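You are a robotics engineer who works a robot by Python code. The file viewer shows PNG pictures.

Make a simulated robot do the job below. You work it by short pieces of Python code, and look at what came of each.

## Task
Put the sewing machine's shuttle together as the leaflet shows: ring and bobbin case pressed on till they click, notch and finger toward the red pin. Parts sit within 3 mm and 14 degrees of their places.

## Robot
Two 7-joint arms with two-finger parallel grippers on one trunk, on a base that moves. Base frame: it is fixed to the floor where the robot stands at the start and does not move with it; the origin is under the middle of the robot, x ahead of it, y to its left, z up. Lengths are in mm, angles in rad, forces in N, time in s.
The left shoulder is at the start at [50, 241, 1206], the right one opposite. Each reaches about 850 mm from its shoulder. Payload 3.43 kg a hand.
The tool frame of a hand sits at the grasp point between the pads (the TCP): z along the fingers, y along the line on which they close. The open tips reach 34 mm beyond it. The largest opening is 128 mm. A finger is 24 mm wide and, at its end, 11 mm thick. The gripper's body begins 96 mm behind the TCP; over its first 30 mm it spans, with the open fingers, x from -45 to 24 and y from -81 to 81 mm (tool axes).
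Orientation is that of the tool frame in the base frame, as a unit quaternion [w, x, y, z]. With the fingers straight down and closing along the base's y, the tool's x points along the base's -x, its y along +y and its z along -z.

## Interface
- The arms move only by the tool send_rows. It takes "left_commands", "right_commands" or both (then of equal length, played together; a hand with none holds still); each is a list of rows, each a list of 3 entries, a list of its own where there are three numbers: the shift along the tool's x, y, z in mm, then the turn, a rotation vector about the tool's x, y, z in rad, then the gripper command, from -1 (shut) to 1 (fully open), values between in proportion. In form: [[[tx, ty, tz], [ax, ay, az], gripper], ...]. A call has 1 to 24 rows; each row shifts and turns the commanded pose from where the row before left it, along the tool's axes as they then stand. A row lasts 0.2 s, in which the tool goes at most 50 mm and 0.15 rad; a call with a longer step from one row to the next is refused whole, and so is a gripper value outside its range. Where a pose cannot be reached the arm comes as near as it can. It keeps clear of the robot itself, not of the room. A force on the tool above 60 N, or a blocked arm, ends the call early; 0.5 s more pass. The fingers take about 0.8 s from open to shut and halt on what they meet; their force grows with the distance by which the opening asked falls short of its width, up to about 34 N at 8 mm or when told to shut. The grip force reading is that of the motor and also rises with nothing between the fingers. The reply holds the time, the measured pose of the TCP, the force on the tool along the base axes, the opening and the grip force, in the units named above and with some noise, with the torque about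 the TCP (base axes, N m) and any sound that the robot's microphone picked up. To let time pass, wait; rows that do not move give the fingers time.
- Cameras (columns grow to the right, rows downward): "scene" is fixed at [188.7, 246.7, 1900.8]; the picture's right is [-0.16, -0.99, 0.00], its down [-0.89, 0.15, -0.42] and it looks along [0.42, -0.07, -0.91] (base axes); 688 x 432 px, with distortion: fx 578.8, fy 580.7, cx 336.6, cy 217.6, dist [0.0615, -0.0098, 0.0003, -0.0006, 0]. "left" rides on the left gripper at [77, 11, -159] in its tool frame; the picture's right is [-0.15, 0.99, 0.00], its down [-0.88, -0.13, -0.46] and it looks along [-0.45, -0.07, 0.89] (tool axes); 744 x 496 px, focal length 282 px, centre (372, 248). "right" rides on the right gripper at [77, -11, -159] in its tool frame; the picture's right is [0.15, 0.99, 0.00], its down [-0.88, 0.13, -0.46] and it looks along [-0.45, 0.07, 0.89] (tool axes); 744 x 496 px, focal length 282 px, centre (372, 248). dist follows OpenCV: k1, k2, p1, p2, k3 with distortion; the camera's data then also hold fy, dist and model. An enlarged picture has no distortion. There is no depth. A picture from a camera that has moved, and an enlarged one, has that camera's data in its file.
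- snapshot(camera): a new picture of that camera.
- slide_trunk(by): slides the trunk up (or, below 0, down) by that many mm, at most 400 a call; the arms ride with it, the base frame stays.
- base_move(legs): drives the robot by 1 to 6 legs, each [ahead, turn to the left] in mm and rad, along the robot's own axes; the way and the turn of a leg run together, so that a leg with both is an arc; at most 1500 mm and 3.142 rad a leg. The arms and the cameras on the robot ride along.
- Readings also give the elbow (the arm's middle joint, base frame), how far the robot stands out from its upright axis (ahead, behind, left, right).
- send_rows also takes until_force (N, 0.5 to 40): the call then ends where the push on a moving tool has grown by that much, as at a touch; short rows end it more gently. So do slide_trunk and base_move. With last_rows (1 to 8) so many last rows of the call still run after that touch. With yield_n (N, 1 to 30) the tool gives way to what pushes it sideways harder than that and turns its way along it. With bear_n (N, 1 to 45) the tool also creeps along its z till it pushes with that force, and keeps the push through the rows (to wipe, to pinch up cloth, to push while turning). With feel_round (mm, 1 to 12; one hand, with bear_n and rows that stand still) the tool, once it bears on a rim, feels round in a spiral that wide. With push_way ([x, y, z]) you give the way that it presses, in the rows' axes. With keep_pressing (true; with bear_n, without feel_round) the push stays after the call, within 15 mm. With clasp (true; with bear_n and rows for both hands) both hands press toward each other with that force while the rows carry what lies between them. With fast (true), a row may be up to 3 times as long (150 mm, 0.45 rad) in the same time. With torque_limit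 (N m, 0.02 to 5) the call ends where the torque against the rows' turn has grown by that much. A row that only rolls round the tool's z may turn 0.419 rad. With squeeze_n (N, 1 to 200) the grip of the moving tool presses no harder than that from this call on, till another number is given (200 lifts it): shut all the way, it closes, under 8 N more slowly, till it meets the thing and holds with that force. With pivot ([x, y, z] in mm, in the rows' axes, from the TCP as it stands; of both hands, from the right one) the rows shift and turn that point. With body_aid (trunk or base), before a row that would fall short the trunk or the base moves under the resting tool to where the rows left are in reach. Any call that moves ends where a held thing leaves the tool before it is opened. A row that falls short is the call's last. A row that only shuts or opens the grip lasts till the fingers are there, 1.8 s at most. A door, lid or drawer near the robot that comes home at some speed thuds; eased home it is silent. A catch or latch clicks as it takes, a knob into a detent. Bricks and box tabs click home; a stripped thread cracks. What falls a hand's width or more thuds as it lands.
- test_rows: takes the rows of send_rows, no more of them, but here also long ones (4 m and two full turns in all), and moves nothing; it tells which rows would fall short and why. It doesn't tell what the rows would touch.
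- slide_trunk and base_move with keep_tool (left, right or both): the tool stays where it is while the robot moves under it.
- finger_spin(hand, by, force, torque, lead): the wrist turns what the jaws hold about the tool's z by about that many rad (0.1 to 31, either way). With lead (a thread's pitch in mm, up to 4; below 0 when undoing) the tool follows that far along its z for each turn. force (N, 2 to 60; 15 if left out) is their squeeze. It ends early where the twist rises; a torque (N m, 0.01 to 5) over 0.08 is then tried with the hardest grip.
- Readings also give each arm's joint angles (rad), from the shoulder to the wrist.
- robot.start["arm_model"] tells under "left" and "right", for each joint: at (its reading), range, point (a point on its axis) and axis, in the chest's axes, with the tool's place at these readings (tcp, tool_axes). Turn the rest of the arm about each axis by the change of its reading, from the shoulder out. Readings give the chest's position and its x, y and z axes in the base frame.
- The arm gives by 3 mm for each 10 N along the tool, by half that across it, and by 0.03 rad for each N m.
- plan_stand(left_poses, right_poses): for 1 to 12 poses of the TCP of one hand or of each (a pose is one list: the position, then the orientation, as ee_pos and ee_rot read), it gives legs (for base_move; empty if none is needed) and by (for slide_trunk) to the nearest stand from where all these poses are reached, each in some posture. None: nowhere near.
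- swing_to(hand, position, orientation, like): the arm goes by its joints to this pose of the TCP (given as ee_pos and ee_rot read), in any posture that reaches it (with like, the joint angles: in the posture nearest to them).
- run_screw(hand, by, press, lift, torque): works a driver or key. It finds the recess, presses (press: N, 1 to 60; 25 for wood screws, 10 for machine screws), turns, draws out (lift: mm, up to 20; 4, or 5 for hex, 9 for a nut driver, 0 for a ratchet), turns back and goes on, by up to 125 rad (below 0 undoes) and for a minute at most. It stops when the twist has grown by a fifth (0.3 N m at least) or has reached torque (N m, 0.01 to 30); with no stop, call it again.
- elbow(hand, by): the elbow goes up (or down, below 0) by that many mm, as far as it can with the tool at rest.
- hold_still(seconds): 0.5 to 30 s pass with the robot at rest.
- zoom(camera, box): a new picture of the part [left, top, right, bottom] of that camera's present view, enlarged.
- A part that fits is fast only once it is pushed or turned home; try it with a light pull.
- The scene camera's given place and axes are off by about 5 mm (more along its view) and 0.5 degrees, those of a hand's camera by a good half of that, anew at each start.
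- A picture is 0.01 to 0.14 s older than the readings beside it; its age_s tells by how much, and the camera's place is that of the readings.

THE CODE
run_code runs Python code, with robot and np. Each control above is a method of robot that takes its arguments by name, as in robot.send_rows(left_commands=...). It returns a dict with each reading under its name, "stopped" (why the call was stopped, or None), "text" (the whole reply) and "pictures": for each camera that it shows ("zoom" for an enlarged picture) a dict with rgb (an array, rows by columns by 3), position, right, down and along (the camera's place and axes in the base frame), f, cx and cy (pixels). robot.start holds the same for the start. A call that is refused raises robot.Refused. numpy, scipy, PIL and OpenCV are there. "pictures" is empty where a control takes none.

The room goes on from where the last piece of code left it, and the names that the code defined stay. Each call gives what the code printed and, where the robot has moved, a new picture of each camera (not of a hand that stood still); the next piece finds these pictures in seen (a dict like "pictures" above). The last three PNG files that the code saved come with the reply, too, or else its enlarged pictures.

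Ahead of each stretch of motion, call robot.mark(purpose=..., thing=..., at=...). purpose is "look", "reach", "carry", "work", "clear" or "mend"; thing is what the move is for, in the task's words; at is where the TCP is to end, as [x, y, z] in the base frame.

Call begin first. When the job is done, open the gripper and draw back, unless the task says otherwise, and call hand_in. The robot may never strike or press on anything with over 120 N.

Request:
begin()

```text
The code runs in /workdir/runs/start0.
time_s: 0.0
left_ee_pos: [292.4, 387.1, 1159.9]
left_ee_rot: [0.0, 0.0, 1.0, -0.001]
left_ft_force: [-0.2, -0.1, -0.3]
left_torque: [-0.02, -0.05, -0.01]
left_gripper_width: 127.8
left_grip_force: 0.0
left_joint angles: [0.319, 2.101, 0.052, 2.087, 2.208, -1.644, 0.468]
left_elbow: [19.9, 505.7, 1363.7]
right_ee_pos: [301.2, 45.1, 1112.0]
right_ee_rot: [0.0, 0.0, 1.0, 0.0]
right_ft_force: [-0.7, 0.5, -0.6]
right_torque: [0.02, -0.01, 0.0]
right_gripper_width: 127.7
right_grip_force: 0.0
right_joint angles: [1.84, 0.08, -1.346, 1.819, -1.246, 1.735, -1.347]
right_elbow: [348.7, -246.7, 1292.5]
trunk travel left (down, up): [-378.0, 23.0]
robot x, y, heading: [2.6, 2.2, -0.001]
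stands out: [411.0, 280.0, 581.0, 305.0]
chest position: [-0.1, -1.0, 1206.1]
chest axes: [[1.0, 0.0, 0.0], [0.0, 1.0, 0.0], [0.0, 0.0, 1.0]]
at 0 s; pictures: scene, right, left
```

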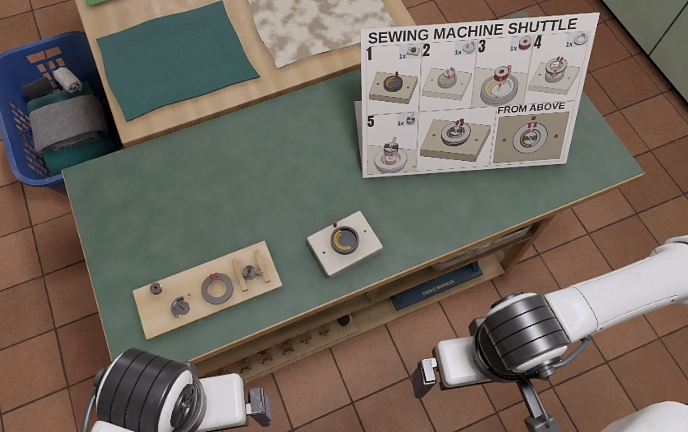

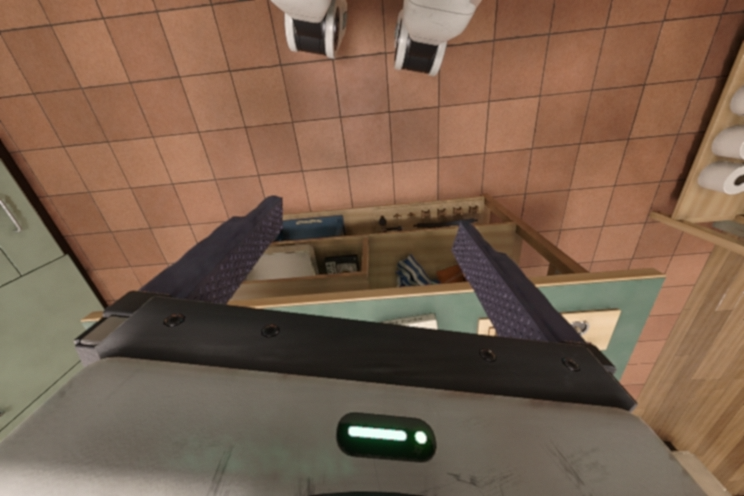

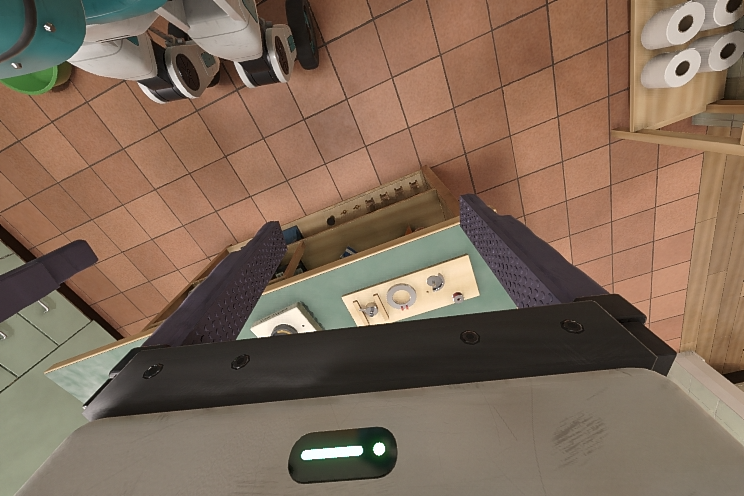

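```python
from PIL import Image
def Z(cam,box,name):
    r=robot.zoom(camera=cam,box=box)
    p=r['pictures']['zoom']
    Image.fromarray(np.asarray(p['rgb']).astype(np.uint8)).save(name)
    return p
p=Z('scene',[355,5,605,185],'a.png'); print(p['rgb'].shape,{k:v for k,v in p.items() if k!='rgb'})
p=Z('scene',[125,230,295,345],'b.png')
p=Z('scene',[295,200,395,285],'c.png')
```

```text
(433, 688, 3) {'position': array([ 188.7,  246.7, 1900.8]), 'right': array([-0.1608, -0.987 ,  0.    ]), 'down': array([-0.8947,  0.1458, -0.4222]), 'along': array([ 0.4167, -0.0679, -0.9065]), 'f': 1407.2, 'cx': -0.7, 'cy': 511.2, 'age_s': 0.082}
at 0 s; pictures: a.png, b.png, c.png
```

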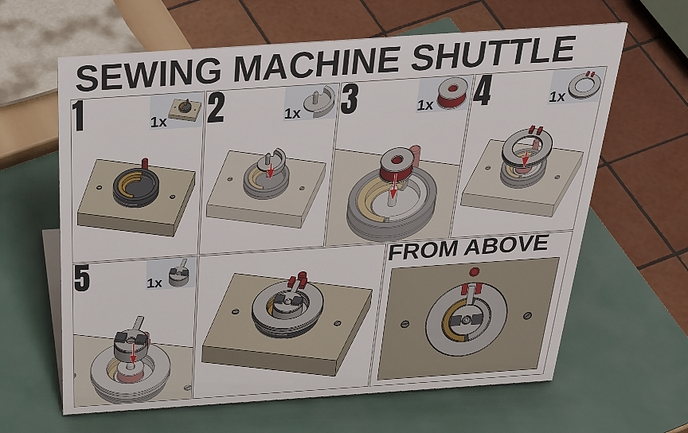

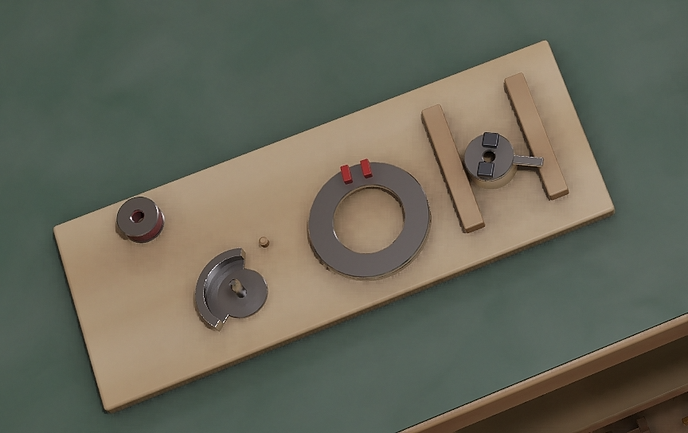

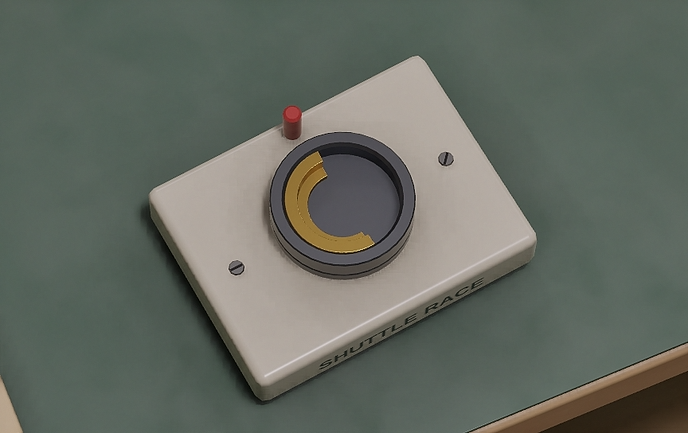

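```python
p=Z('scene',[362,40,477,112],'a.png')
p=Z('scene',[470,30,595,110],'b.png')
p=Z('scene',[362,105,482,180],'c.png')
```

```text
at 0 s; pictures: a.png, b.png, c.png
```

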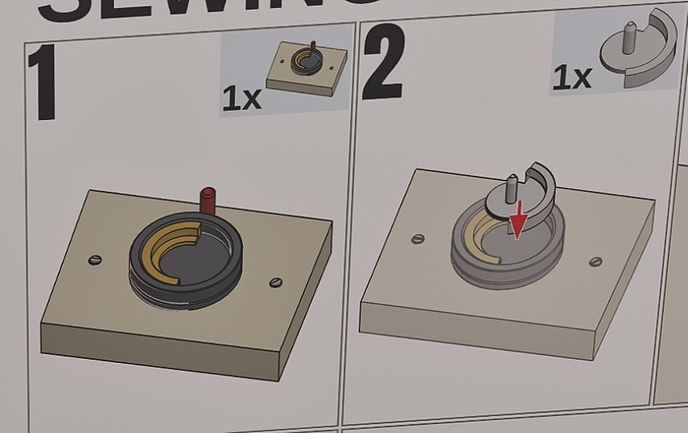

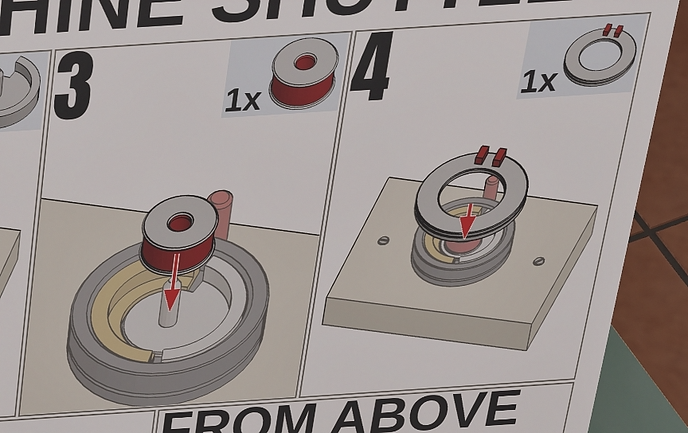

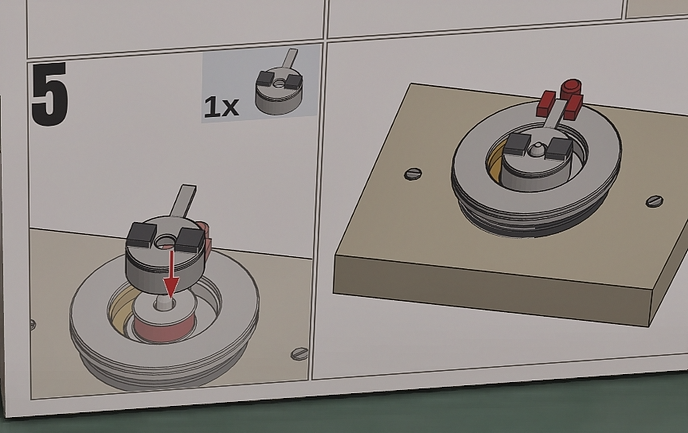

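```python
p=Z('scene',[490,108,575,168],'a.png')
p=Z('scene',[415,55,480,105],'b.png')
p=Z('scene',[420,110,495,160],'c.png')
```

```text
at 0 s; pictures: a.png, b.png, c.png
```

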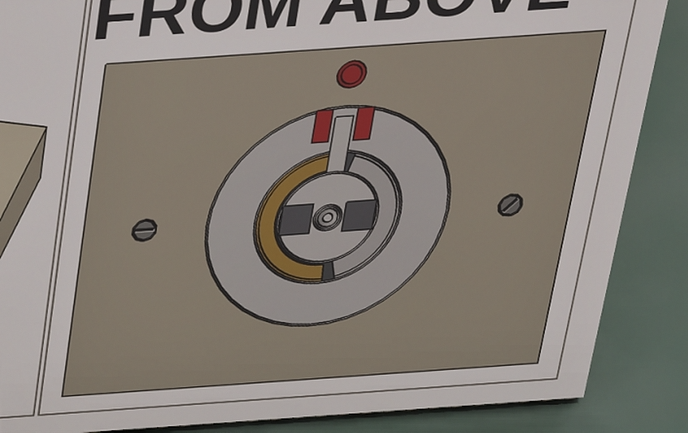

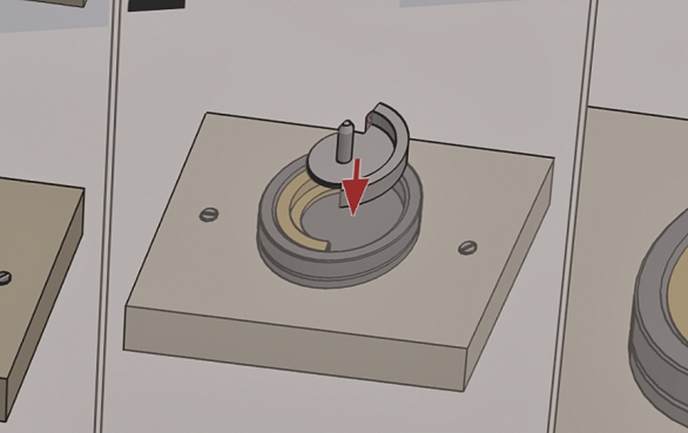

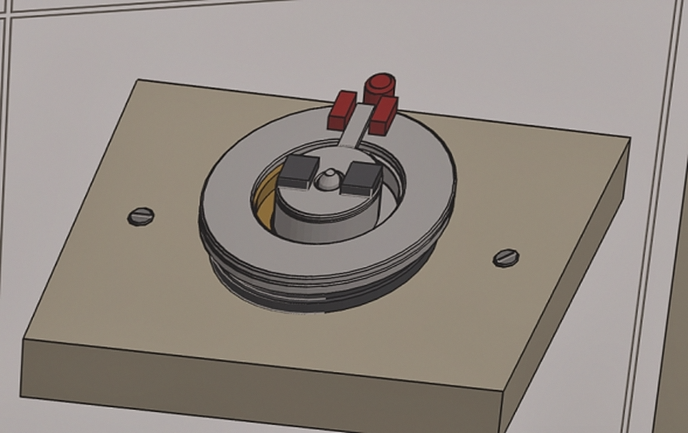

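```python
p1=Z('scene',[140,275,205,325],'a.png')
p2=Z('scene',[190,265,245,310],'b.png')
p3=Z('scene',[225,245,280,295],'c.png')
```

```text
at 0 s; pictures: a.png, b.png, c.png
```

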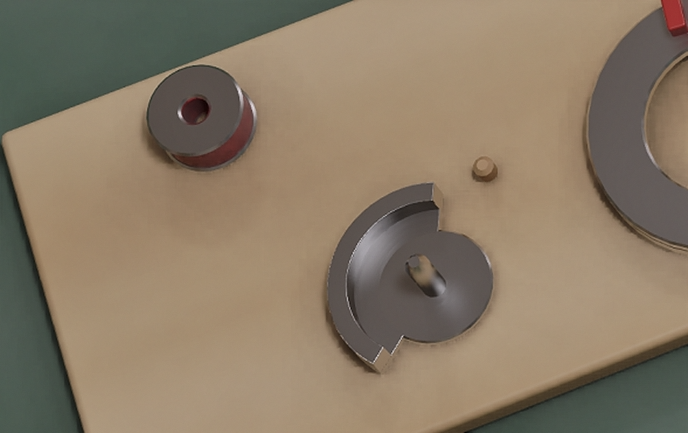

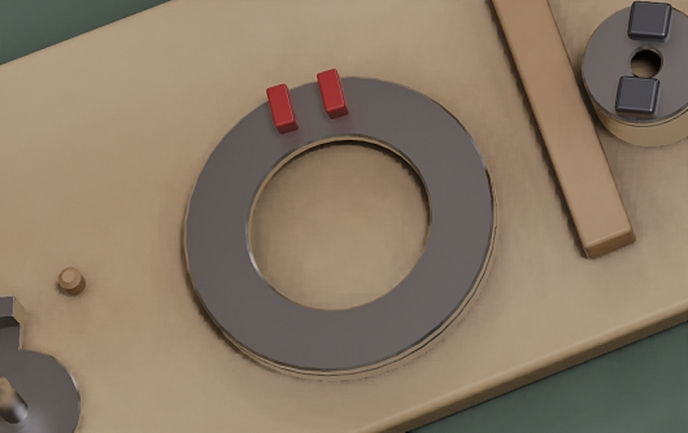

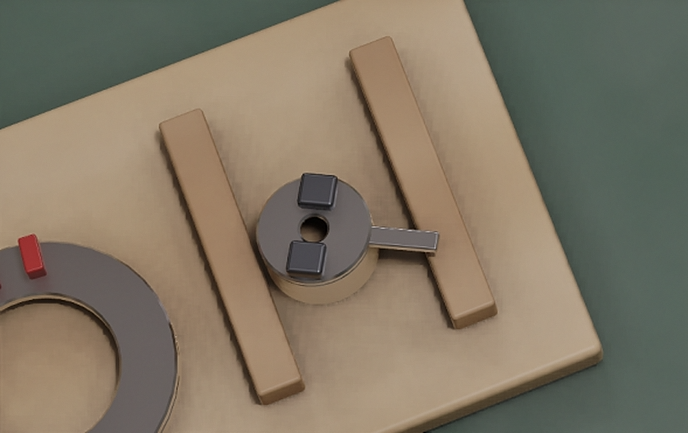

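```python
print(robot.start.keys())
for c,p in robot.start['pictures'].items(): print(c,{k:v for k,v in p.items() if k!='rgb'})
print(robot.start['arm_model'])
pl1=Z('left',[335,245,485,335],'a.png')
pl2=Z('left',[240,290,330,345],'b.png')
pr1=Z('right',[470,295,630,360],'c.png')
for p in (pl1,pl2,pr1): print({k:v for k,v in p.items() if k!='rgb'},p['rgb'].shape)
```

```text
dict_keys(['stopped', 'text', 'time_s', 'left_ee_pos', 'left_ee_rot', 'left_ft_force', 'left_torque', 'left_gripper_width', 'left_grip_force', 'left_joint angles', 'left_elbow', 'right_ee_pos', 'right_ee_rot', 'right_ft_force', 'right_torque', 'right_gripper_width', 'right_grip_force', 'right_joint angles', 'right_elbow', 'trunk travel left (down, up)', 'robot x, y, heading', 'stands out', 'chest position', 'chest axes', 'pictures', 'arm_model'])
scene {'position': array([ 188.7,  246.7, 1900.8]), 'right': array([-0.1608, -0.987 ,  0.    ]), 'down': array([-0.8947,  0.1458, -0.4222]), 'along': array([ 0.4167, -0.0679, -0.9065]), 'f': 578.8, 'cx': 336.6, 'cy': 217.6, 'fy': 580.7, 'dist': array([ 0.0615, -0.0098,  0.0003, -0.0006,  0.    ]), 'model': 'radial', 'age_s': 0.082}
right {'position': array([ 225.5,   33.2, 1270.2]), 'right': array([-1.466e-01,  9.892e-01, -8.000e-04]), 'down': array([0.8806, 0.1309, 0.4555]), 'along': array([ 0.4506,  0.0661, -0.8903]), 'f': 282.3, 'cx': 372.0, 'cy': 248.0, 'age_s': 0.04}
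left {'position': array([ 216.3,  398.1, 1318.6]), 'right': array([0.1463, 0.9892, 0.0023]), 'down': array([ 0.8808, -0.1314,  0.4549]), 'along': array([ 0.4503, -0.0646, -0.8906]), 'f': 282.3, 'cx': 372.0, 'cy': 248.0, 'age_s': 0.018}
{'left': {'at': [0.31974, 2.10085, 0.05236, 2.08776, 2.20802, -1.6434, 0.46775], 'range': [[-1.15192, 2.96706], [-0.40143, 2.56563], [-2.56563, 2.56563], [0.03491, 2.51327], [-2.86234, 2.86234], [-2.00713, 2.00713], [-3.00197, 3.00197]], 'point': [[50.0, 176.7, 0.0], [50.0, 241.1, 0.0], [35.2, 321.4, 44.6], [19.4, 508.1, 155.9], [111.4, 479.7, 174.8], [293.0, 388.0, 189.7], [293.0, 388.0, 134.7]], 'axis': [[0.0, -1.0, 0.0], [0.9493, 0.0, 0.3143], [0.1589, -0.8628, -0.48], [0.3204, 0.5049, -0.8015], [-0.8904, 0.4494, -0.0729], [-0.4506, -0.8927, -0.0002], [-0.0003, -0.0001, 1.0]], 'slides': [False, False, False, False, False, False, False], 'tcp': [293.1, 388.0, -46.3], 'tool_axes': [[-1.0, -0.0004, -0.0003], [-0.0004, 1.0, 0.0001], [0.0003, 0.0001, -1.0]]}, 'right': {'at': [1.8394, 0.08098, -1.34617, 1.81811, -1.24634, 1.73573, -1.34739], 'range': [[-1.15192, 2.96706], [-0.40143, 2.56563], [-2.56563, 2.56563], [0.03491, 2.51327], [-2.86234, 2.86234], [-2.00713, 2.00713], [-3.00197, 3.00197]], 'point': [[50.0, -176.8, 0.0], [50.0, -241.2, 0.0], [139.4, -248.7, 24.6], [348.2, -246.8, 86.7], [346.0, -151.2, 108.7], [301.3, 45.0, 142.1], [301.3, 45.0, 87.1]], 'axis': [[0.0, -1.0, 0.0], [0.2653, 0.0, -0.9642], [0.961, -0.0809, 0.2645], [-0.276, -0.222, 0.9352], [-0.2189, 0.9619, 0.1637], [-0.9751, -0.2219, 0.0004], [-0.0003, -0.0005, -1.0]], 'slides': [False, False, False, False, False, False, False], 'tcp': [301.2, 44.9, -93.9], 'tool_axes': [[-1.0, -0.0003, 0.0003], [-0.0003, 1.0, -0.0005], [-0.0003, -0.0005, -1.0]]}}
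{'position': array([ 216.3,  398.1, 1318.6]), 'right': array([0.1463, 0.9892, 0.0023]), 'down': array([ 0.8808, -0.1314,  0.4549]), 'along': array([ 0.4503, -0.0646, -0.8906]), 'f': 1400.3, 'cx': 183.5, 'cy': 39.7, 'age_s': 0.018} (496, 744, 3)
{'position': array([ 216.3,  398.1, 1318.6]), 'right': array([0.1463, 0.9892, 0.0023]), 'down': array([ 0.8808, -0.1314,  0.4549]), 'along': array([ 0.4503, -0.0646, -0.8906]), 'f': 2333.8, 'cx': 1091.2, 'cy': -326.5, 'age_s': 0.018} (496, 744, 3)
{'position': array([ 225.5,   33.2, 1270.2]), 'right': array([-1.466e-01,  9.892e-01, -8.000e-04]), 'down': array([0.8806, 0.1309, 0.4555]), 'along': array([ 0.4506,  0.0661, -0.8903]), 'f': 1312.8, 'cx': -455.7, 'cy': -121.7, 'age_s': 0.04} (496, 744, 3)
at 0 s; pictures: a.png, b.png, c.png
```

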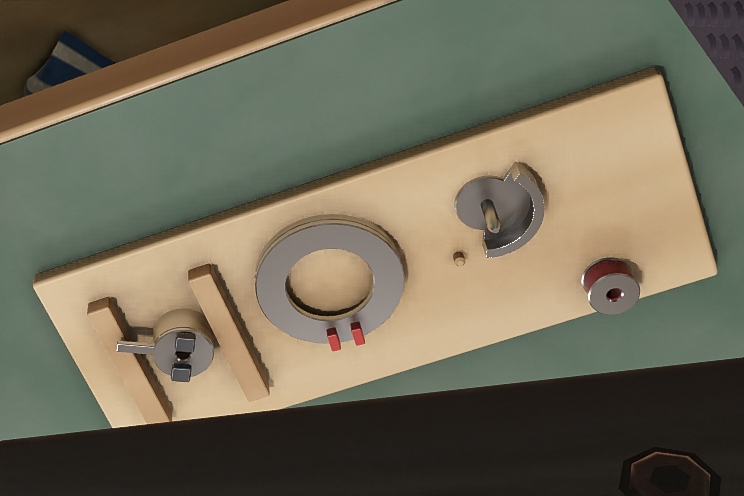

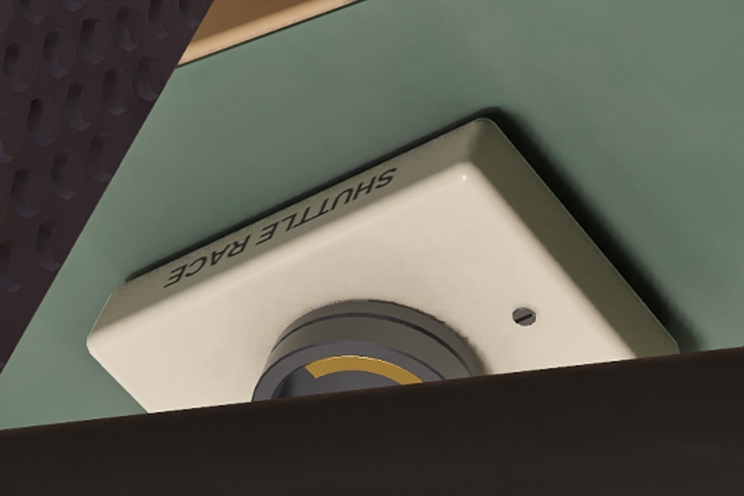

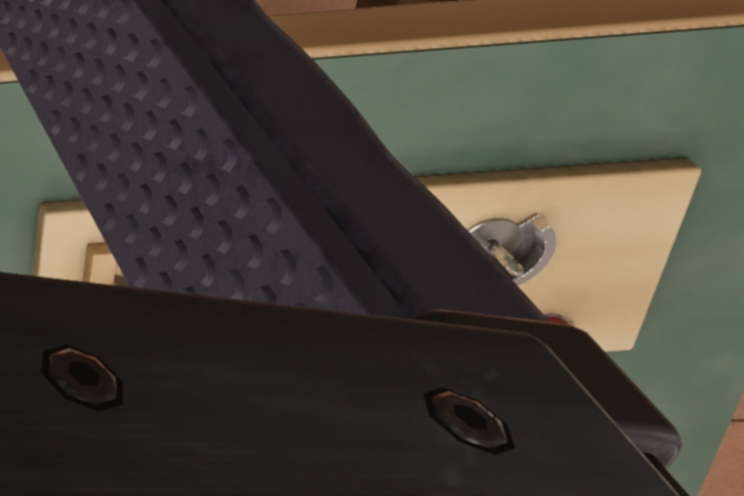

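```python
def ray(p,u,v):
    d=np.array(p['along'])+np.array(p['right'])*(u-p['cx'])/p['f']+np.array(p['down'])*(v-p['cy'])/p.get('fy',p['f'])
    return np.array(p['position'],float),d/np.linalg.norm(d)
def tri(obs):
    A=np.zeros((3,3));b=np.zeros(3);R=[]
    for p,u,v in obs:
        o,d=ray(p,u,v);M=np.eye(3)-np.outer(d,d);A+=M;b+=M@o;R.append((o,M))
    x=np.linalg.solve(A,b)
    return x.round(1),[round(float(np.linalg.norm(M@(x-o))),1) for o,M in R]
def onz(p,u,v,z):
    o,d=ray(p,u,v);return (o+d*(z-o[2])/d[2])
def proj(p,X):
    d=np.array(X,float)-p['position'];w=d@p['along']
    return np.stack([p['cx']+p['f']*(d@p['right'])/w,p['cy']+p.get('fy',p['f'])*(d@p['down'])/w],-1)
np.set_printoptions(suppress=True,precision=3,linewidth=160)
st=robot.zoom(camera='scene',box=[125,230,295,345])['pictures']['zoom']
sr=robot.zoom(camera='scene',box=[295,200,395,285])['pictures']['zoom']
print('corner near-left',tri([(st,104,410),(pl1,659,68),(pr1,699,167)]))
print('corner far-left',tri([(st,53,228),(pl1,717,273),(pr1,633,349)]))
print('corner near-right',tri([(st,613,208),(pl1,34,282),(pr1,41,206)]))
print('bobbin top',tri([(st,137.5,216),(pl1,614.5,294.5)]))
print('hook pin top',tri([(p1,413,262),(pl1,493,229),(pr1,519,272)]))
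print('peg',tri([(st,263.5,241),(pl1,460,261)]))
print('case hole',tri([(st,489,156),(pl1,183,357)]))
print('ring lug',tri([(st,346,172),(pl1,358,335)]))
print('screw',tri([(sr,236.5,267.5),(pl2,524,316)]))
```

```text
corner near-left (array([491.5, 542.7, 852.9]), [6.0, 2.5, 5.6])
corner far-left (array([586.4, 564.4, 857.1]), [6.2, 1.6, 5.1])
corner near-right (array([551.3, 289. , 854.5]), [5.1, 1.1, 4.1])
bobbin top (array([571.3, 517.3, 882.2]), [2.4, 2.4])
hook pin top (array([536.9, 472.8, 876.9]), [6.2, 2.1, 4.7])
peg (array([550. , 459.2, 878. ]), [1.9, 1.9])
case hole (array([572. , 347.1, 888.2]), [0.9, 0.9])
ring lug (array([577.5, 416.8, 881.1]), [1.8, 1.8])
screw (array([587.7, 205.5, 886. ]), [0.2, 0.2])
at 0 s; pictures: 017_zoom.png, 018_zoom.png
```

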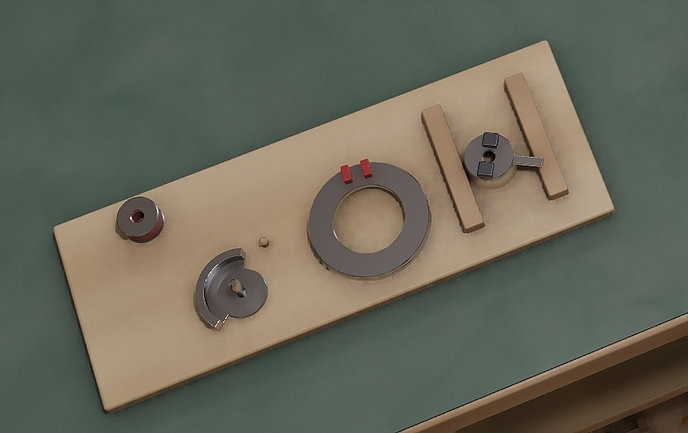

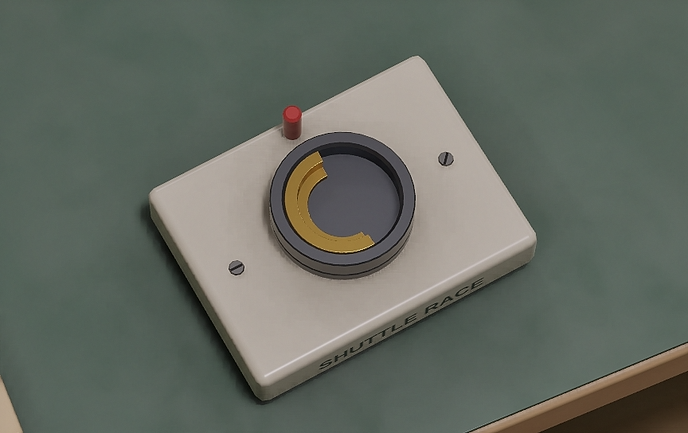

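```python
def D(p,a,b,z):
    A=onz(p,*a,z);B=onz(p,*b,z);d=B-A
    return ((A+B)/2).round(1),round(float(np.linalg.norm(d)),1),round(float(np.degrees(np.arctan2(d[1],d[0]))),1)
print('bobbin',D(p1,(147,110),(243,110),875),'hole',D(p1,(178,110),(211,110),875))
print('hook tips',D(p1,(433,183),(371,364),868))
print('hook disc',D(p1,(433,286),(494,286),860), 'pin',D(p1,(415,283),(439,272),868))
print('ring outer',D(p2,(186,230),(494,215),866),'inner',D(p2,(248,230),(432,218),866))
print('ring lugs',D(p2,(279,104),(331,90),871), D(p2,(340,223),(305,97),869))
print('case',D(p3,(257,229),(371,229),880),'finger',D(p3,(314,229),(438,241),880))
print('race outer',D(sr,(270,200),(416,197),890),'inner',D(sr,(283,200),(403,197),890))
print('screws',D(sr,(236.5,267.5),(446,159),877))
print('block',D(sr,(150,193),(418,55),877),D(sr,(150,193),(262,388),877))
print('pin top',onz(sr,292,113,897),'bottom',onz(sr,293,133,877))
print('driver ends',D(sr,(318,151),(374,241),887))
print('table edge', [onz(st,*a,845).round() for a in [(400,432),(688,313)]])
```

```text
bobbin (array([574. , 521.7, 875. ]), 20.4, -99.3) hole (array([574. , 521.8, 875. ]), 7.0, -99.3)
hook tips (array([533.4, 481.5, 868. ]), 40.3, 158.4)
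hook disc (array([531. , 470.6, 860. ]), 13.0, -99.3) pin (array([531.5, 476.4, 868. ]), 5.4, -72.8)
ring outer (array([557.7, 411.6, 866. ]), 59.3, -96.3) inner (array([557.4, 411.6, 866. ]), 35.4, -95.3)
ring lugs (array([582.4, 415.6, 871. ]), 10.2, -83.0) (array([569.9, 413.5, 869. ]), 27.1, 10.2)
case (array([575.4, 348.7, 880. ]), 24.4, -99.3) finger (array([571.9, 335.7, 880. ]), 26.9, -105.1)
race outer (array([607. , 162.7, 890. ]), 54.1, -98.0) inner (array([607. , 162.7, 890. ]), 44.4, -97.7)
screws (array([606.7, 162.9, 877. ]), 90.1, -70.1)
block (array([646.4, 178. , 877. ]), 116.6, -69.8) (array([584.8, 218. , 877. ]), 88.0, -160.4)
pin top [641.204 176.287 897.   ] bottom [641.939 175.839 877.   ]
driver ends (array([609.2, 161.2, 887. ]), 41.7, -159.7)
table edge [array([455., 408., 845.]), array([491., 263., 845.])]
at 0 s; pictures: none, as the robot has not moved
```

```python
from scipy.spatial.transform import Rotation as Rot
R0=np.diag([-1.,1,-1])
def Ryaw(deg): return Rot.from_euler('z',deg,degrees=True).as_matrix()@R0
def q_of(R):
    x,y,z,w=Rot.from_matrix(R).as_quat();return [w,x,y,z]
def R_of(q): return Rot.from_quat([q[1],q[2],q[3],q[0]]).as_matrix()
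P=[([533,475,905],68),([607,163,930],-70),([574,522,900],0),([574,522,980],0),([607,163,930],0),([558,412,895],10),([607,163,925],20),([575,349,905],-105),([607,163,990],20)]
poses=[list(map(float,p))+list(map(float,q_of(Ryaw(y)))) for p,y in P]
r=robot.plan_stand(left_poses=poses);print(r['text'])
print([m for m in dir(robot) if not m.startswith('_')])
```

```text
legs: [[150.0, 0.0]]
by: 0.0
['Refused', 'start']
at 0 s; pictures: scene
```

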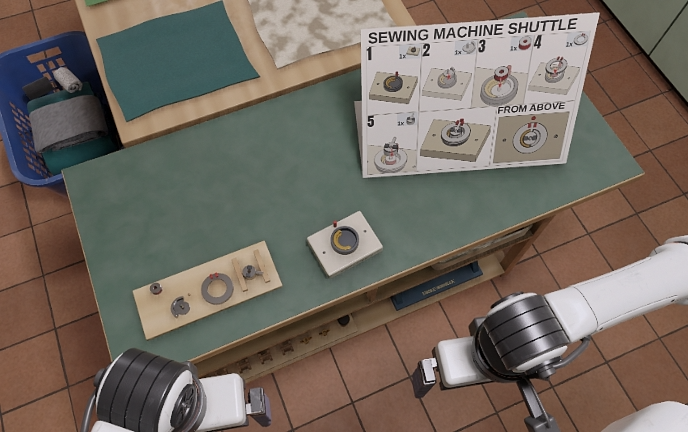

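```python
from scipy.optimize import least_squares
AM=robot.start['arm_model']['left']
def fk(q):
    R=np.eye(3);t=np.zeros(3);pts=[]
    for i in range(7):
        a=np.array(AM['axis'][i]);a/=np.linalg.norm(a);p=np.array(AM['point'][i])
        pts.append(R@p+t)
        Ri=Rot.from_rotvec(a*(q[i]-AM['at'][i])).as_matrix();ti=p-Ri@p
        t=R@ti+t;R=R@Ri
    return R@np.array(AM['tcp'])+t,R@np.array(AM['tool_axes']).T,pts
rng=np.array(AM['range'])
def ik(p,R,q0,chest):
    def f(q):
        x,Rq,_=fk(q);return np.r_[x+chest-p,300*Rot.from_matrix(R.T@Rq).as_rotvec(),1.0*(q-q0)]
    s=least_squares(f,q0,bounds=(rng[:,0]+.05,rng[:,1]-.05));return s.x,np.linalg.norm(s.fun[:6])
for dx in (110,):
    q=np.array(AM['at']);ch=np.array([dx,-1,1206.])
    for p,y in P:
        q,e=ik(np.array(p,float),Ryaw(y),q,ch);print(p,y,q.round(2),round(e,2),(fk(q)[2][3]+ch).round())
```

```text
[533, 475, 905] 68 [-0.74  2.22  0.06  1.64  2.15 -0.84  1.31] 0.01 [ 302.  486. 1333.]
[607, 163, 930] -70 [-1.1   2.52  0.85  1.78  1.88 -1.02 -0.28] 44.21 [ 398.  410. 1312.]
[574, 522, 900] 0 [-1.1   2.03  0.62  1.32  1.93 -1.13  0.03] 0.0 [ 299.  513. 1258.]
[574, 522, 980] 0 [-0.9   2.    0.63  1.35  1.91 -1.33  0.05] 0.0 [ 280.  517. 1281.]
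[607, 163, 930] 0 [-1.1   2.52  0.85  1.78  1.88 -1.02  0.94] 44.2 [ 398.  410. 1312.]
[558, 412, 895] 10 [-1.08  2.07  0.65  1.67  1.78 -1.08  0.61] 0.0 [ 307.  507. 1267.]
[607, 163, 925] 20 [-1.1   2.52  0.84  1.78  1.88 -1.    1.29] 46.04 [ 398.  410. 1312.]
[575, 349, 905] -105 [-1.1   2.22  0.7   1.69  1.82 -1.07 -1.25] 0.02 [ 343.  479. 1282.]
[607, 163, 990] 20 [-1.1   2.52  1.01  1.72  1.92 -1.21  1.28] 26.74 [ 398.  408. 1315.]
at 0 s; pictures: none, as the robot has not moved
```

```python
def ikm(p,R,q0,chest,head=0):
    Rh=Rot.from_euler('z',head).as_matrix()
    p=Rh.T@(p-chest);R=Rh.T@R
    def f(q):
        x,Rq,_=fk(q);m=np.minimum(q-rng[:,0],rng[:,1]-q)
        return np.r_[x-p,300*Rot.from_matrix(R.T@Rq).as_rotvec(),0.3*(q-q0),8*np.maximum(0,.5-m)**2]
    s=least_squares(f,q0,bounds=(rng[:,0]+.01,rng[:,1]-.01));return s.x,np.linalg.norm(s.fun[:6])
PP=[P[0],P[1],P[2],P[3],P[7],P[8]]
for dx,h,tz in [(150,0,0),(150,0,-100),(150,0,-200),(110,0,-150),(200,0,0),(200,0,-100),(150,-.25,0),(150,-.25,-100),(100,-.3,-100),(100,-.4,0)]:
    q=np.array(AM['at']);ch=np.array([dx*np.cos(h/2),dx*np.sin(h/2),1206.+tz]);out=[]
    for p,y in PP:
        q,e=ikm(np.array(p,float),Ryaw(y),q,ch,h);m=np.minimum(q-rng[:,0],rng[:,1]-q);out.append((round(e),int(m.argmin())+1,round(float(m.min()),2)))
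    print(dx,h,tz,out)
```

```text
150 0 0 [(0, 2, 0.51), (14, 1, 0.01), (0, 1, 0.37), (0, 2, 0.47), (0, 1, 0.27), (0, 2, 0.01)]
150 0 -100 [(0, 2, 0.47), (0, 2, 0.01), (0, 1, 0.43), (0, 6, 0.42), (0, 1, 0.42), (0, 2, 0.03)]
150 0 -200 [(0, 2, 0.44), (0, 2, 0.02), (0, 6, 0.4), (0, 6, 0.35), (0, 2, 0.42), (2, 2, 0.01)]
110 0 -150 [(0, 2, 0.42), (5, 1, 0.01), (0, 1, 0.4), (0, 6, 0.4), (0, 2, 0.35), (10, 1, 0.01)]
200 0 0 [(0, 4, 0.55), (0, 6, 0.38), (0, 6, 0.64), (0, 6, 0.4), (0, 4, 0.45), (0, 6, 0.43)]
200 0 -100 [(0, 2, 0.5), (0, 2, 0.08), (0, 6, 0.36), (0, 6, 0.39), (0, 4, 0.44), (0, 2, 0.1)]
150 -0.25 0 [(0, 2, 0.45), (0, 6, 0.4), (0, 6, 0.75), (0, 6, 0.49), (0, 4, 0.48), (0, 6, 0.4)]
150 -0.25 -100 [(0, 2, 0.4), (0, 6, 0.35), (0, 6, 0.39), (0, 6, 0.39), (0, 4, 0.47), (0, 2, 0.34)]
100 -0.3 -100 [(0, 2, 0.42), (0, 6, 0.35), (0, 6, 0.37), (0, 6, 0.39), (0, 6, 0.26), (0, 2, 0.39)]
100 -0.4 0 [(0, 2, 0.43), (0, 6, 0.42), (0, 2, 0.69), (0, 6, 0.57), (0, 4, 0.59), (0, 6, 0.38)]
at 0 s; pictures: none, as the robot has not moved
```

```python
for dx,h,tz in [(150,-.25,0),(150,-.35,0),(120,-.4,0),(150,-.45,0),(150,-.35,-80),(180,-.3,0)]:
    q=np.array(AM['at']);ch=np.array([dx*np.cos(h/2),dx*np.sin(h/2),1206.+tz]);out=[]
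    pp=Rot.from_euler('z',h).apply(AM['tcp'])+ch;yy=np.degrees(h)
    print(dx,h,tz,pp.round())
    for p,y in PP:
        for s in np.linspace(.1,1,10):
            q,e=ik(Rot.from_euler('z',-h).apply(pp+(np.array(p)-pp)*s-ch),Ryaw(yy+(y-yy)*s-np.degrees(h)),q,np.zeros(3))
        pp=np.array(p,float);yy=y
        m=np.minimum(q-rng[:,0],rng[:,1]-q);print('   ',p,y,q.round(2),round(e,1),int(m.argmin())+1,round(float(m.min()),2))
```

```text
150 -0.25 0 [ 529.  285. 1160.]
    [533, 475, 905] 68 [ 0.37  2.03 -1.02  1.88  1.88 -0.9   1.32] 0.0 2 0.54
    [607, 163, 930] -70 [ 0.8   0.99 -0.77  2.04  1.27 -1.84 -0.13] 0.0 6 0.16
    [574, 522, 900] 0 [ 0.52  1.85 -1.04  1.59  1.84 -1.08 -0.  ] 0.0 2 0.71
    [574, 522, 980] 0 [ 0.56  1.96 -0.9   1.62  1.9  -1.27 -0.02] 0.0 2 0.61
    [575, 349, 905] -105 [ 0.55  1.69 -0.85  2.03  1.53 -1.26 -1.2 ] 0.0 4 0.48
    [607, 163, 990] 20 [ 0.97  0.99 -0.77  2.04  1.41 -1.96  1.49] 0.0 6 0.05
150 -0.35 0 [ 556.  238. 1160.]
    [533, 475, 905] 68 [ 0.52  2.13 -1.28  1.88  1.95 -0.83  1.22] 0.0 2 0.43
    [607, 163, 930] -70 [ 0.74  1.23 -0.76  2.12  1.36 -1.71 -0.1 ] 0.0 6 0.3
    [574, 522, 900] 0 [ 0.65  1.98 -1.3   1.59  1.94 -1.   -0.1 ] 0.0 2 0.59
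    [574, 522, 980] 0 [ 0.67  2.1  -1.14  1.62  1.99 -1.19 -0.12] 0.0 2 0.47
    [575, 349, 905] -105 [ 0.69  1.89 -1.11  2.07  1.61 -1.11 -1.25] 0.0 4 0.45
    [607, 163, 990] 20 [ 0.97  1.25 -0.81  2.13  1.51 -1.82  1.5 ] 0.0 6 0.19
120 -0.4 0 [ 539.  219. 1160.]
    [533, 475, 905] 68 [ 0.53  2.11 -1.29  1.8   1.98 -0.85  1.2 ] 0.0 2 0.45
    [607, 163, 930] -70 [ 0.74  1.27 -0.76  2.05  1.38 -1.68 -0.15] 0.0 6 0.33
    [574, 522, 900] 0 [ 0.66  1.96 -1.31  1.51  1.98 -1.01 -0.12] 0.0 2 0.6
    [574, 522, 980] 0 [ 0.67  2.08 -1.15  1.53  2.   -1.2  -0.13] 0.0 2 0.49
    [575, 349, 905] -105 [ 0.7   1.88 -1.12  1.99  1.64 -1.12 -1.28] 0.0 4 0.52
    [607, 163, 990] 20 [ 0.96  1.29 -0.81  2.05  1.51 -1.8   1.44] 0.0 6 0.21
150 -0.45 0 [ 579.  188. 1160.]
    [533, 475, 905] 68 [ 0.68  2.23 -1.51  1.86  1.99 -0.81  1.12] 0.0 2 0.34
    [607, 163, 930] -70 [ 0.73  1.5  -0.85  2.2   1.46 -1.5  -0.09] 0.0 4 0.32
    [574, 522, 900] 0 [ 0.8   2.08 -1.52  1.57  2.   -0.96 -0.19] 0.0 2 0.48
    [574, 522, 980] 0 [ 0.79  2.21 -1.34  1.59  2.03 -1.16 -0.21] 0.0 2 0.36
    [575, 349, 905] -105 [ 0.84  2.05 -1.35  2.09  1.64 -1.04 -1.33] 0.0 4 0.43
    [607, 163, 990] 20 [ 0.96  1.51 -0.87  2.2   1.6  -1.66  1.48] 0.0 4 0.31
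150 -0.35 -80 [ 556.  238. 1080.]
    [533, 475, 905] 68 [ 0.62  2.27 -1.16  1.9   2.03 -1.05  1.17] 0.0 2 0.3
    [607, 163, 930] -70 [ 0.87  1.17 -0.6   2.12  1.5  -1.96 -0.06] 0.0 6 0.05
    [574, 522, 900] 0 [ 0.79  2.07 -1.18  1.62  1.92 -1.25 -0.09] 0.0 2 0.49
    [574, 522, 980] 0 [ 0.77  2.13 -0.98  1.57  1.96 -1.46 -0.11] 0.0 2 0.43
    [575, 349, 905] -105 [ 0.87  1.96 -1.01  2.09  1.74 -1.37 -1.29] 0.0 4 0.42
    [607, 163, 990] 20 [ 1.34  1.23 -0.95  2.07  1.7  -1.96  1.54] 0.0 6 0.05
180 -0.3 0 [ 573.  257. 1160.]
    [533, 475, 905] 68 [ 0.52  2.15 -1.27  1.95  1.91 -0.82  1.24] 0.0 2 0.42
    [607, 163, 930] -70 [ 0.74  1.18 -0.78  2.2   1.34 -1.74 -0.05] 0.0 6 0.27
    [574, 522, 900] 0 [ 0.65  2.   -1.29  1.67  1.91 -0.98 -0.07] 0.0 2 0.57
    [574, 522, 980] 0 [ 0.68  2.12 -1.13  1.7   1.97 -1.18 -0.1 ] 0.0 2 0.45
    [575, 349, 905] -105 [ 0.68  1.89 -1.1   2.14  1.58 -1.11 -1.22] 0.0 4 0.37
    [607, 163, 990] 20 [ 0.98  1.21 -0.83  2.2   1.52 -1.84  1.56] 0.0 6 0.17
at 0 s; pictures: none, as the robot has not moved
```

```python
robot.mark(purpose='reach',thing='shuttle hook',at=[544,218,1160])
r=robot.base_move(legs=[[125,-0.4]]);print(r['text']);last=r
```

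```text
time_s: 1.9
left_ee_pos: [540.9, 223.9, 1160.2]
left_ee_rot: [0.001, 0.192, 0.981, 0.0]
left_ft_force: [0.8, -0.8, 0.3]
left_torque: [-0.02, -0.01, 0.0]
left_gripper_width: 127.8
left_grip_force: 0.1
left_joint angles: [0.319, 2.1, 0.052, 2.089, 2.208, -1.642, 0.469]
left_elbow: [331.4, 438.4, 1360.7]
right_ee_pos: [418.8, -95.8, 1112.4]
right_ee_rot: [0.001, 0.193, 0.981, 0.0]
right_ft_force: [0.2, -0.7, -0.5]
right_torque: [0.07, -0.02, 0.01]
right_gripper_width: 127.7
right_grip_force: 0.0
right_joint angles: [1.84, 0.08, -1.346, 1.817, -1.246, 1.737, -1.347]
right_elbow: [351.6, -379.7, 1296.2]
trunk travel left (down, up): [-378.0, 23.0]
robot x, y, heading: [122.6, -21.4, -0.39]
stands out: [411.0, 280.0, 581.0, 305.0]
chest position: [122.3, -24.3, 1206.1]
chest axes: [[0.9258, -0.378, -0.0004], [0.378, 0.9258, 0.0001], [0.0004, -0.0003, 1.0]]
at 2 s; pictures: scene, right, left
```

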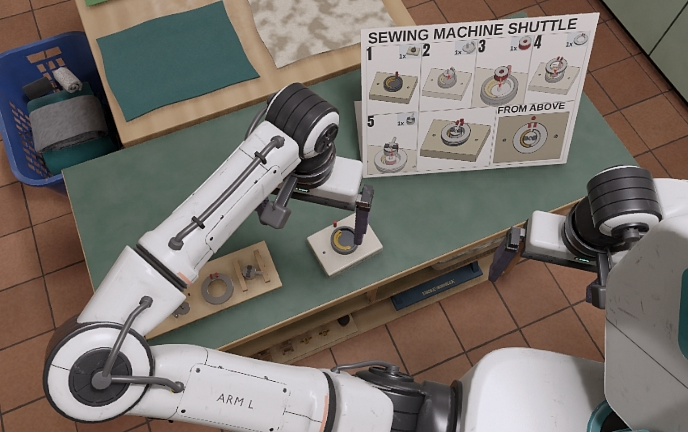

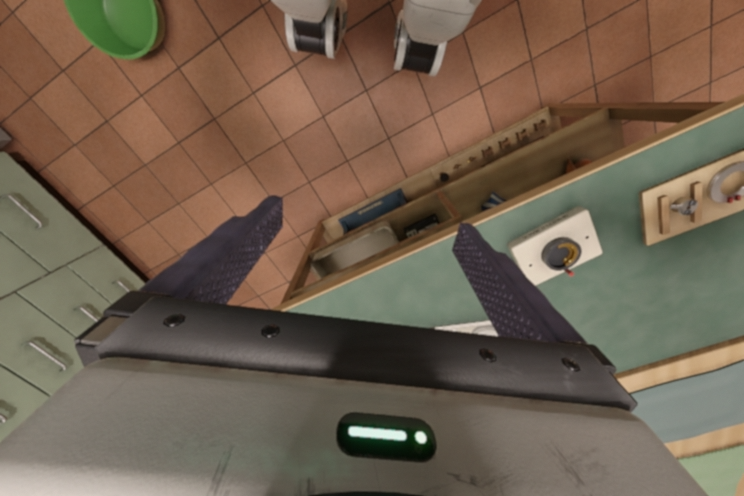

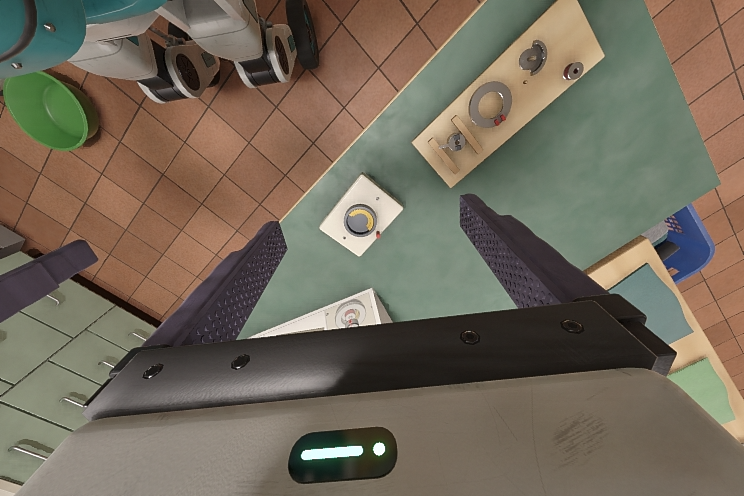

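```python
def ZC(cam,X,name,w=124,base=None):
    b=base or robot.snapshot(camera=cam)['pictures'][cam]
    u,v=proj(b,X);H,W=b['rgb'].shape[:2];h=w*H/W
    u=min(max(u,w/2),W-w/2);v=min(max(v,h/2),H-h/2)
    return Z(cam,[float(u-w/2),float(v-h/2),float(u+w/2),float(v+h/2)],name)
v2r=ZC('left',[607,163,885],'a.png',90)
v2h=ZC('left',[550,495,870],'b.png',100)
v2c=ZC('left',[565,385,870],'c.png',120)
print({k:v for k,v in v2r.items() if k!='rgb'})
```

```text
{'position': array([ 474.8,  263.3, 1318.5]), 'right': array([0.51, 0.86, 0.  ]), 'down': array([ 0.766, -0.454,  0.455]), 'along': array([ 0.392, -0.232, -0.89 ]), 'f': 2333.8, 'cx': 468.7, 'cy': 504.3, 'age_s': 0.015}
at 2 s; pictures: a.png, b.png, c.png
```

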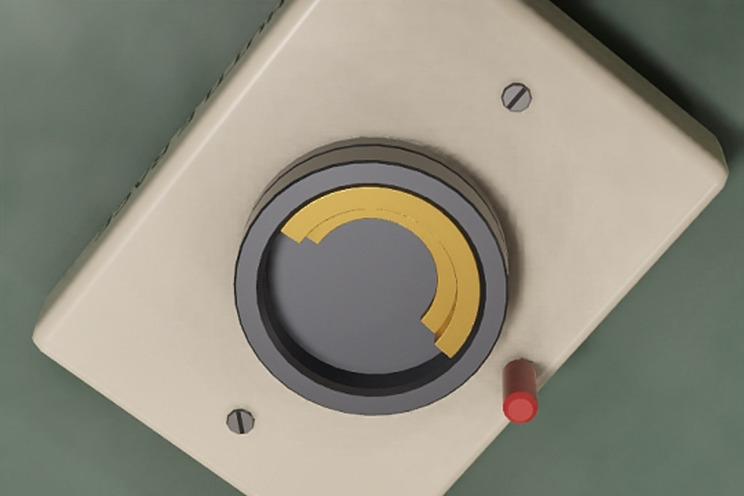

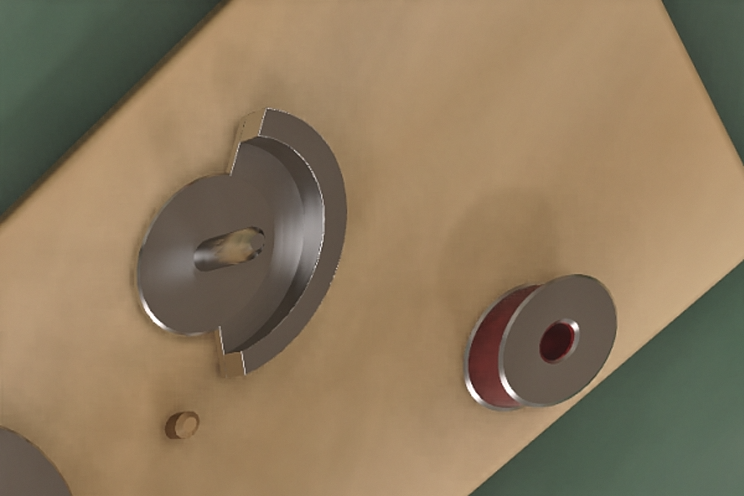

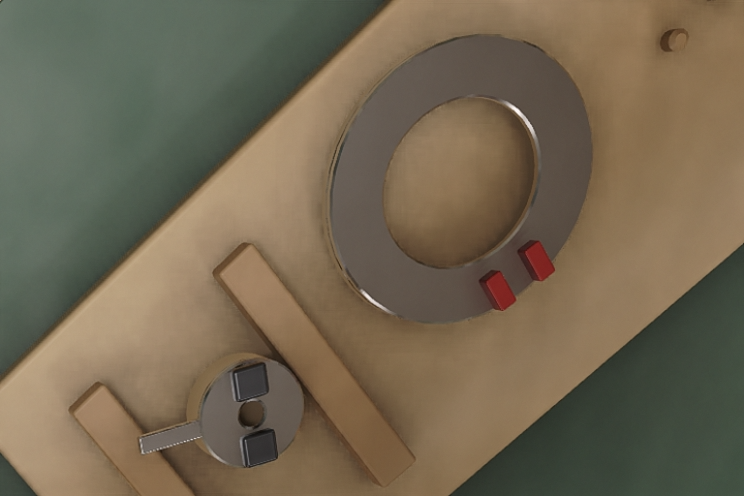

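```python
print('bobbin top',tri([(v2h,559,341),(pl1,614.5,294.5)]))
print('hook pin tip',tri([(v2h,257,241),(pl1,494,228)]))
print('hook pin base',tri([(v2h,207,255),(pl1,487,207)]))
print('peg',tri([(v2h,187,425),(pl1,460,261)]))
print('case hole',tri([(v2c,252,414),(pl1,183,357)]))
print('ring lug',tri([(v2c,539,260),(pl1,358,335)]))
print('ring centre',tri([(v2c,463,179),(pl1,330,284)]))
print('screw',tri([(v2r,516,97),(pl2,524,316)]),tri([(v2r,516,97),(pl2,524,316),(sr,236.5,267.5)]))
rr=ZC('right',[607,163,885],'a.png',100)
for i in range(4):
    s=robot.snapshot(camera='left');print(s['pictures']['left']['position'],s['pictures']['left']['along'].tolist(),s.get('left_ee_pos'),s.get('left_ee_rot'))
print(s.keys())
```

```text
bobbin top (array([580.8, 518.8, 871.1]), [1.1, 1.1])
hook pin tip (array([536.6, 472.2, 878.5]), [1.5, 1.5])
hook pin base (array([536.6, 471.7, 863.5]), [0.7, 0.7])
peg (array([560.7, 460.1, 863.9]), [1.1, 1.1])
case hole (array([583.2, 345.3, 874.6]), [0.7, 0.7])
ring lug (array([586.7, 416.5, 869.9]), [1.1, 1.1])
ring centre (array([562.1, 408. , 866.8]), [1.2, 1.2])
screw (array([597.4, 200.9, 874.8]), [0.6, 0.6]) (array([593.4, 203.4, 879.4]), [3.2, 0.9, 3.4])
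[ 474.8  263.3 1318.5] [0.3919, -0.2318, -0.8903] None None
[ 474.8  263.3 1318.5] [0.3919, -0.2318, -0.8903] None None
[ 474.8  263.3 1318.5] [0.3919, -0.2318, -0.8903] None None
[ 474.8  263.3 1318.5] [0.3919, -0.2318, -0.8903] None None
dict_keys(['stopped', 'text', 'taken', 'pictures'])
at 2 s; pictures: a.png
```

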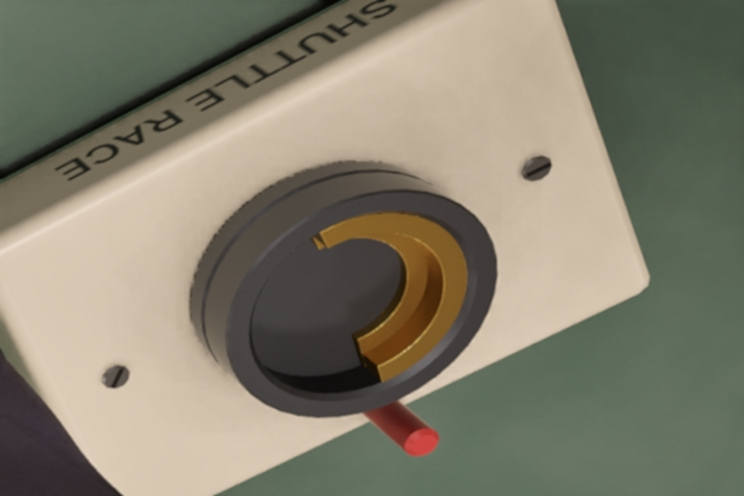

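```python
from scipy.interpolate import PchipInterpolator
def pose(r=None):
    r=r or last
    return np.array(r['left_ee_pos'],float),R_of(r['left_ee_rot'])
def yaw_of(R): return float(np.degrees(np.arctan2(-R[1,0],-R[0,0])))
def G(w): return float(np.clip(w/64-1,-1,1))
def bez(pts,s):
    pts=[np.array(p,float) for p in pts]
    while len(pts)>1: pts=[a+(b-a)*s for a,b in zip(pts[:-1],pts[1:])]
    return pts[0]
def mkrows(ctrl,yaw,g0,g1=None,n=None,vmax=36,wmax=0.22,start=None,yr=(0,1),gr=(0,1),level=True):
    # bezier path through control points, eased; yaw turned over the part yr of the way
    p0,Rs=start or pose();g1=g0 if g1 is None else g1
    y0=yaw_of(Rs); dy=0 if yaw is None else (yaw-y0+180)%360-180
    tilt=Rot.from_matrix(Rs@Ryaw(y0).T).as_rotvec()
    ss=np.linspace(0,1,400);C=np.array([bez([p0]+list(ctrl),s) for s in ss]);L=np.r_[0,np.cumsum(np.linalg.norm(np.diff(C,axis=0),axis=1))]
    if n is None: n=int(min(24,max(2,np.ceil(max(L[-1]*1.4/vmax,abs(np.radians(dy))*1.4/wmax/(yr[1]-yr[0]))))))
    rows=[];p,R=p0,Rs
    for i in range(1,n+1):
        t=i/n;e=0.25*t+0.75*(3*t*t-2*t**3)
        pn=np.array([np.interp(e*L[-1],L,C[:,k]) for k in range(3)])
        ey=np.clip((e-yr[0])/(yr[1]-yr[0]),0,1);eg=np.clip((e-gr[0])/(gr[1]-gr[0]),0,1)
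        Rn=Rot.from_rotvec(tilt*((1-e) if level else 1)).as_matrix()@Ryaw(y0+dy*ey)
        rows.append([(R.T@(pn-p)).tolist(),Rot.from_matrix(R.T@Rn).as_rotvec().tolist(),float(g0+(g1-g0)*eg)]);p,R=pn,Rn
    return rows
def show(r):
    p,R=pose(r)
    print('t',r['time_s'],'pos',p,'yaw',round(yaw_of(R),2),'z',R[:,2],'F',r['left_ft_force'],'T',r['left_torque'],'w',r['left_gripper_width'],'gf',r['left_grip_force'],'stop',r['stopped'])
    print('   q',r['left_joint angles'],'chest',r['chest position'])
    known=('time_s','left_','right_','trunk travel','robot x','stands out','chest ')
    for l in r['text'].split('\n'):
        if not l.startswith(known) or 'mean' in l: print('   >>',l)
def send(rows,**k):
    global last
    last=robot.send_rows(left_commands=rows,**k);show(last);return last
rows=mkrows([[537,472,1100],[537,472,970]],-22,1,G(30))
print(len(rows),robot.test_rows(left_commands=rows)['text'])
robot.mark(purpose='reach',thing='shuttle hook',at=[537,472,970])
send(rows)
v3h=ZC('left',[537,472,868],'a.png',110)
v3b=ZC('left',[581,519,868],'b.png',90)
v3r=ZC('left',[562,408,866],'c.png',124)
```

```text
14 every row is in reach
t 5.0 pos [537.7 470.8 968.1] yaw -22.01 z [-0.    -0.002 -1.   ] F [0.2, 1.0, -1.1] T [-0.05, -0.04, 0.01] w 30.0 gf 0.1 stop None
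   q [0.955, 2.14, -1.306, 1.836, 1.82, -1.239, -0.3] chest [122.3, -24.1, 1206.1]
   >> left joints allow a turn about the tool's z of: [2.618, -3.84]
at 5 s; pictures: scene, left, a.png, b.png, c.png
```

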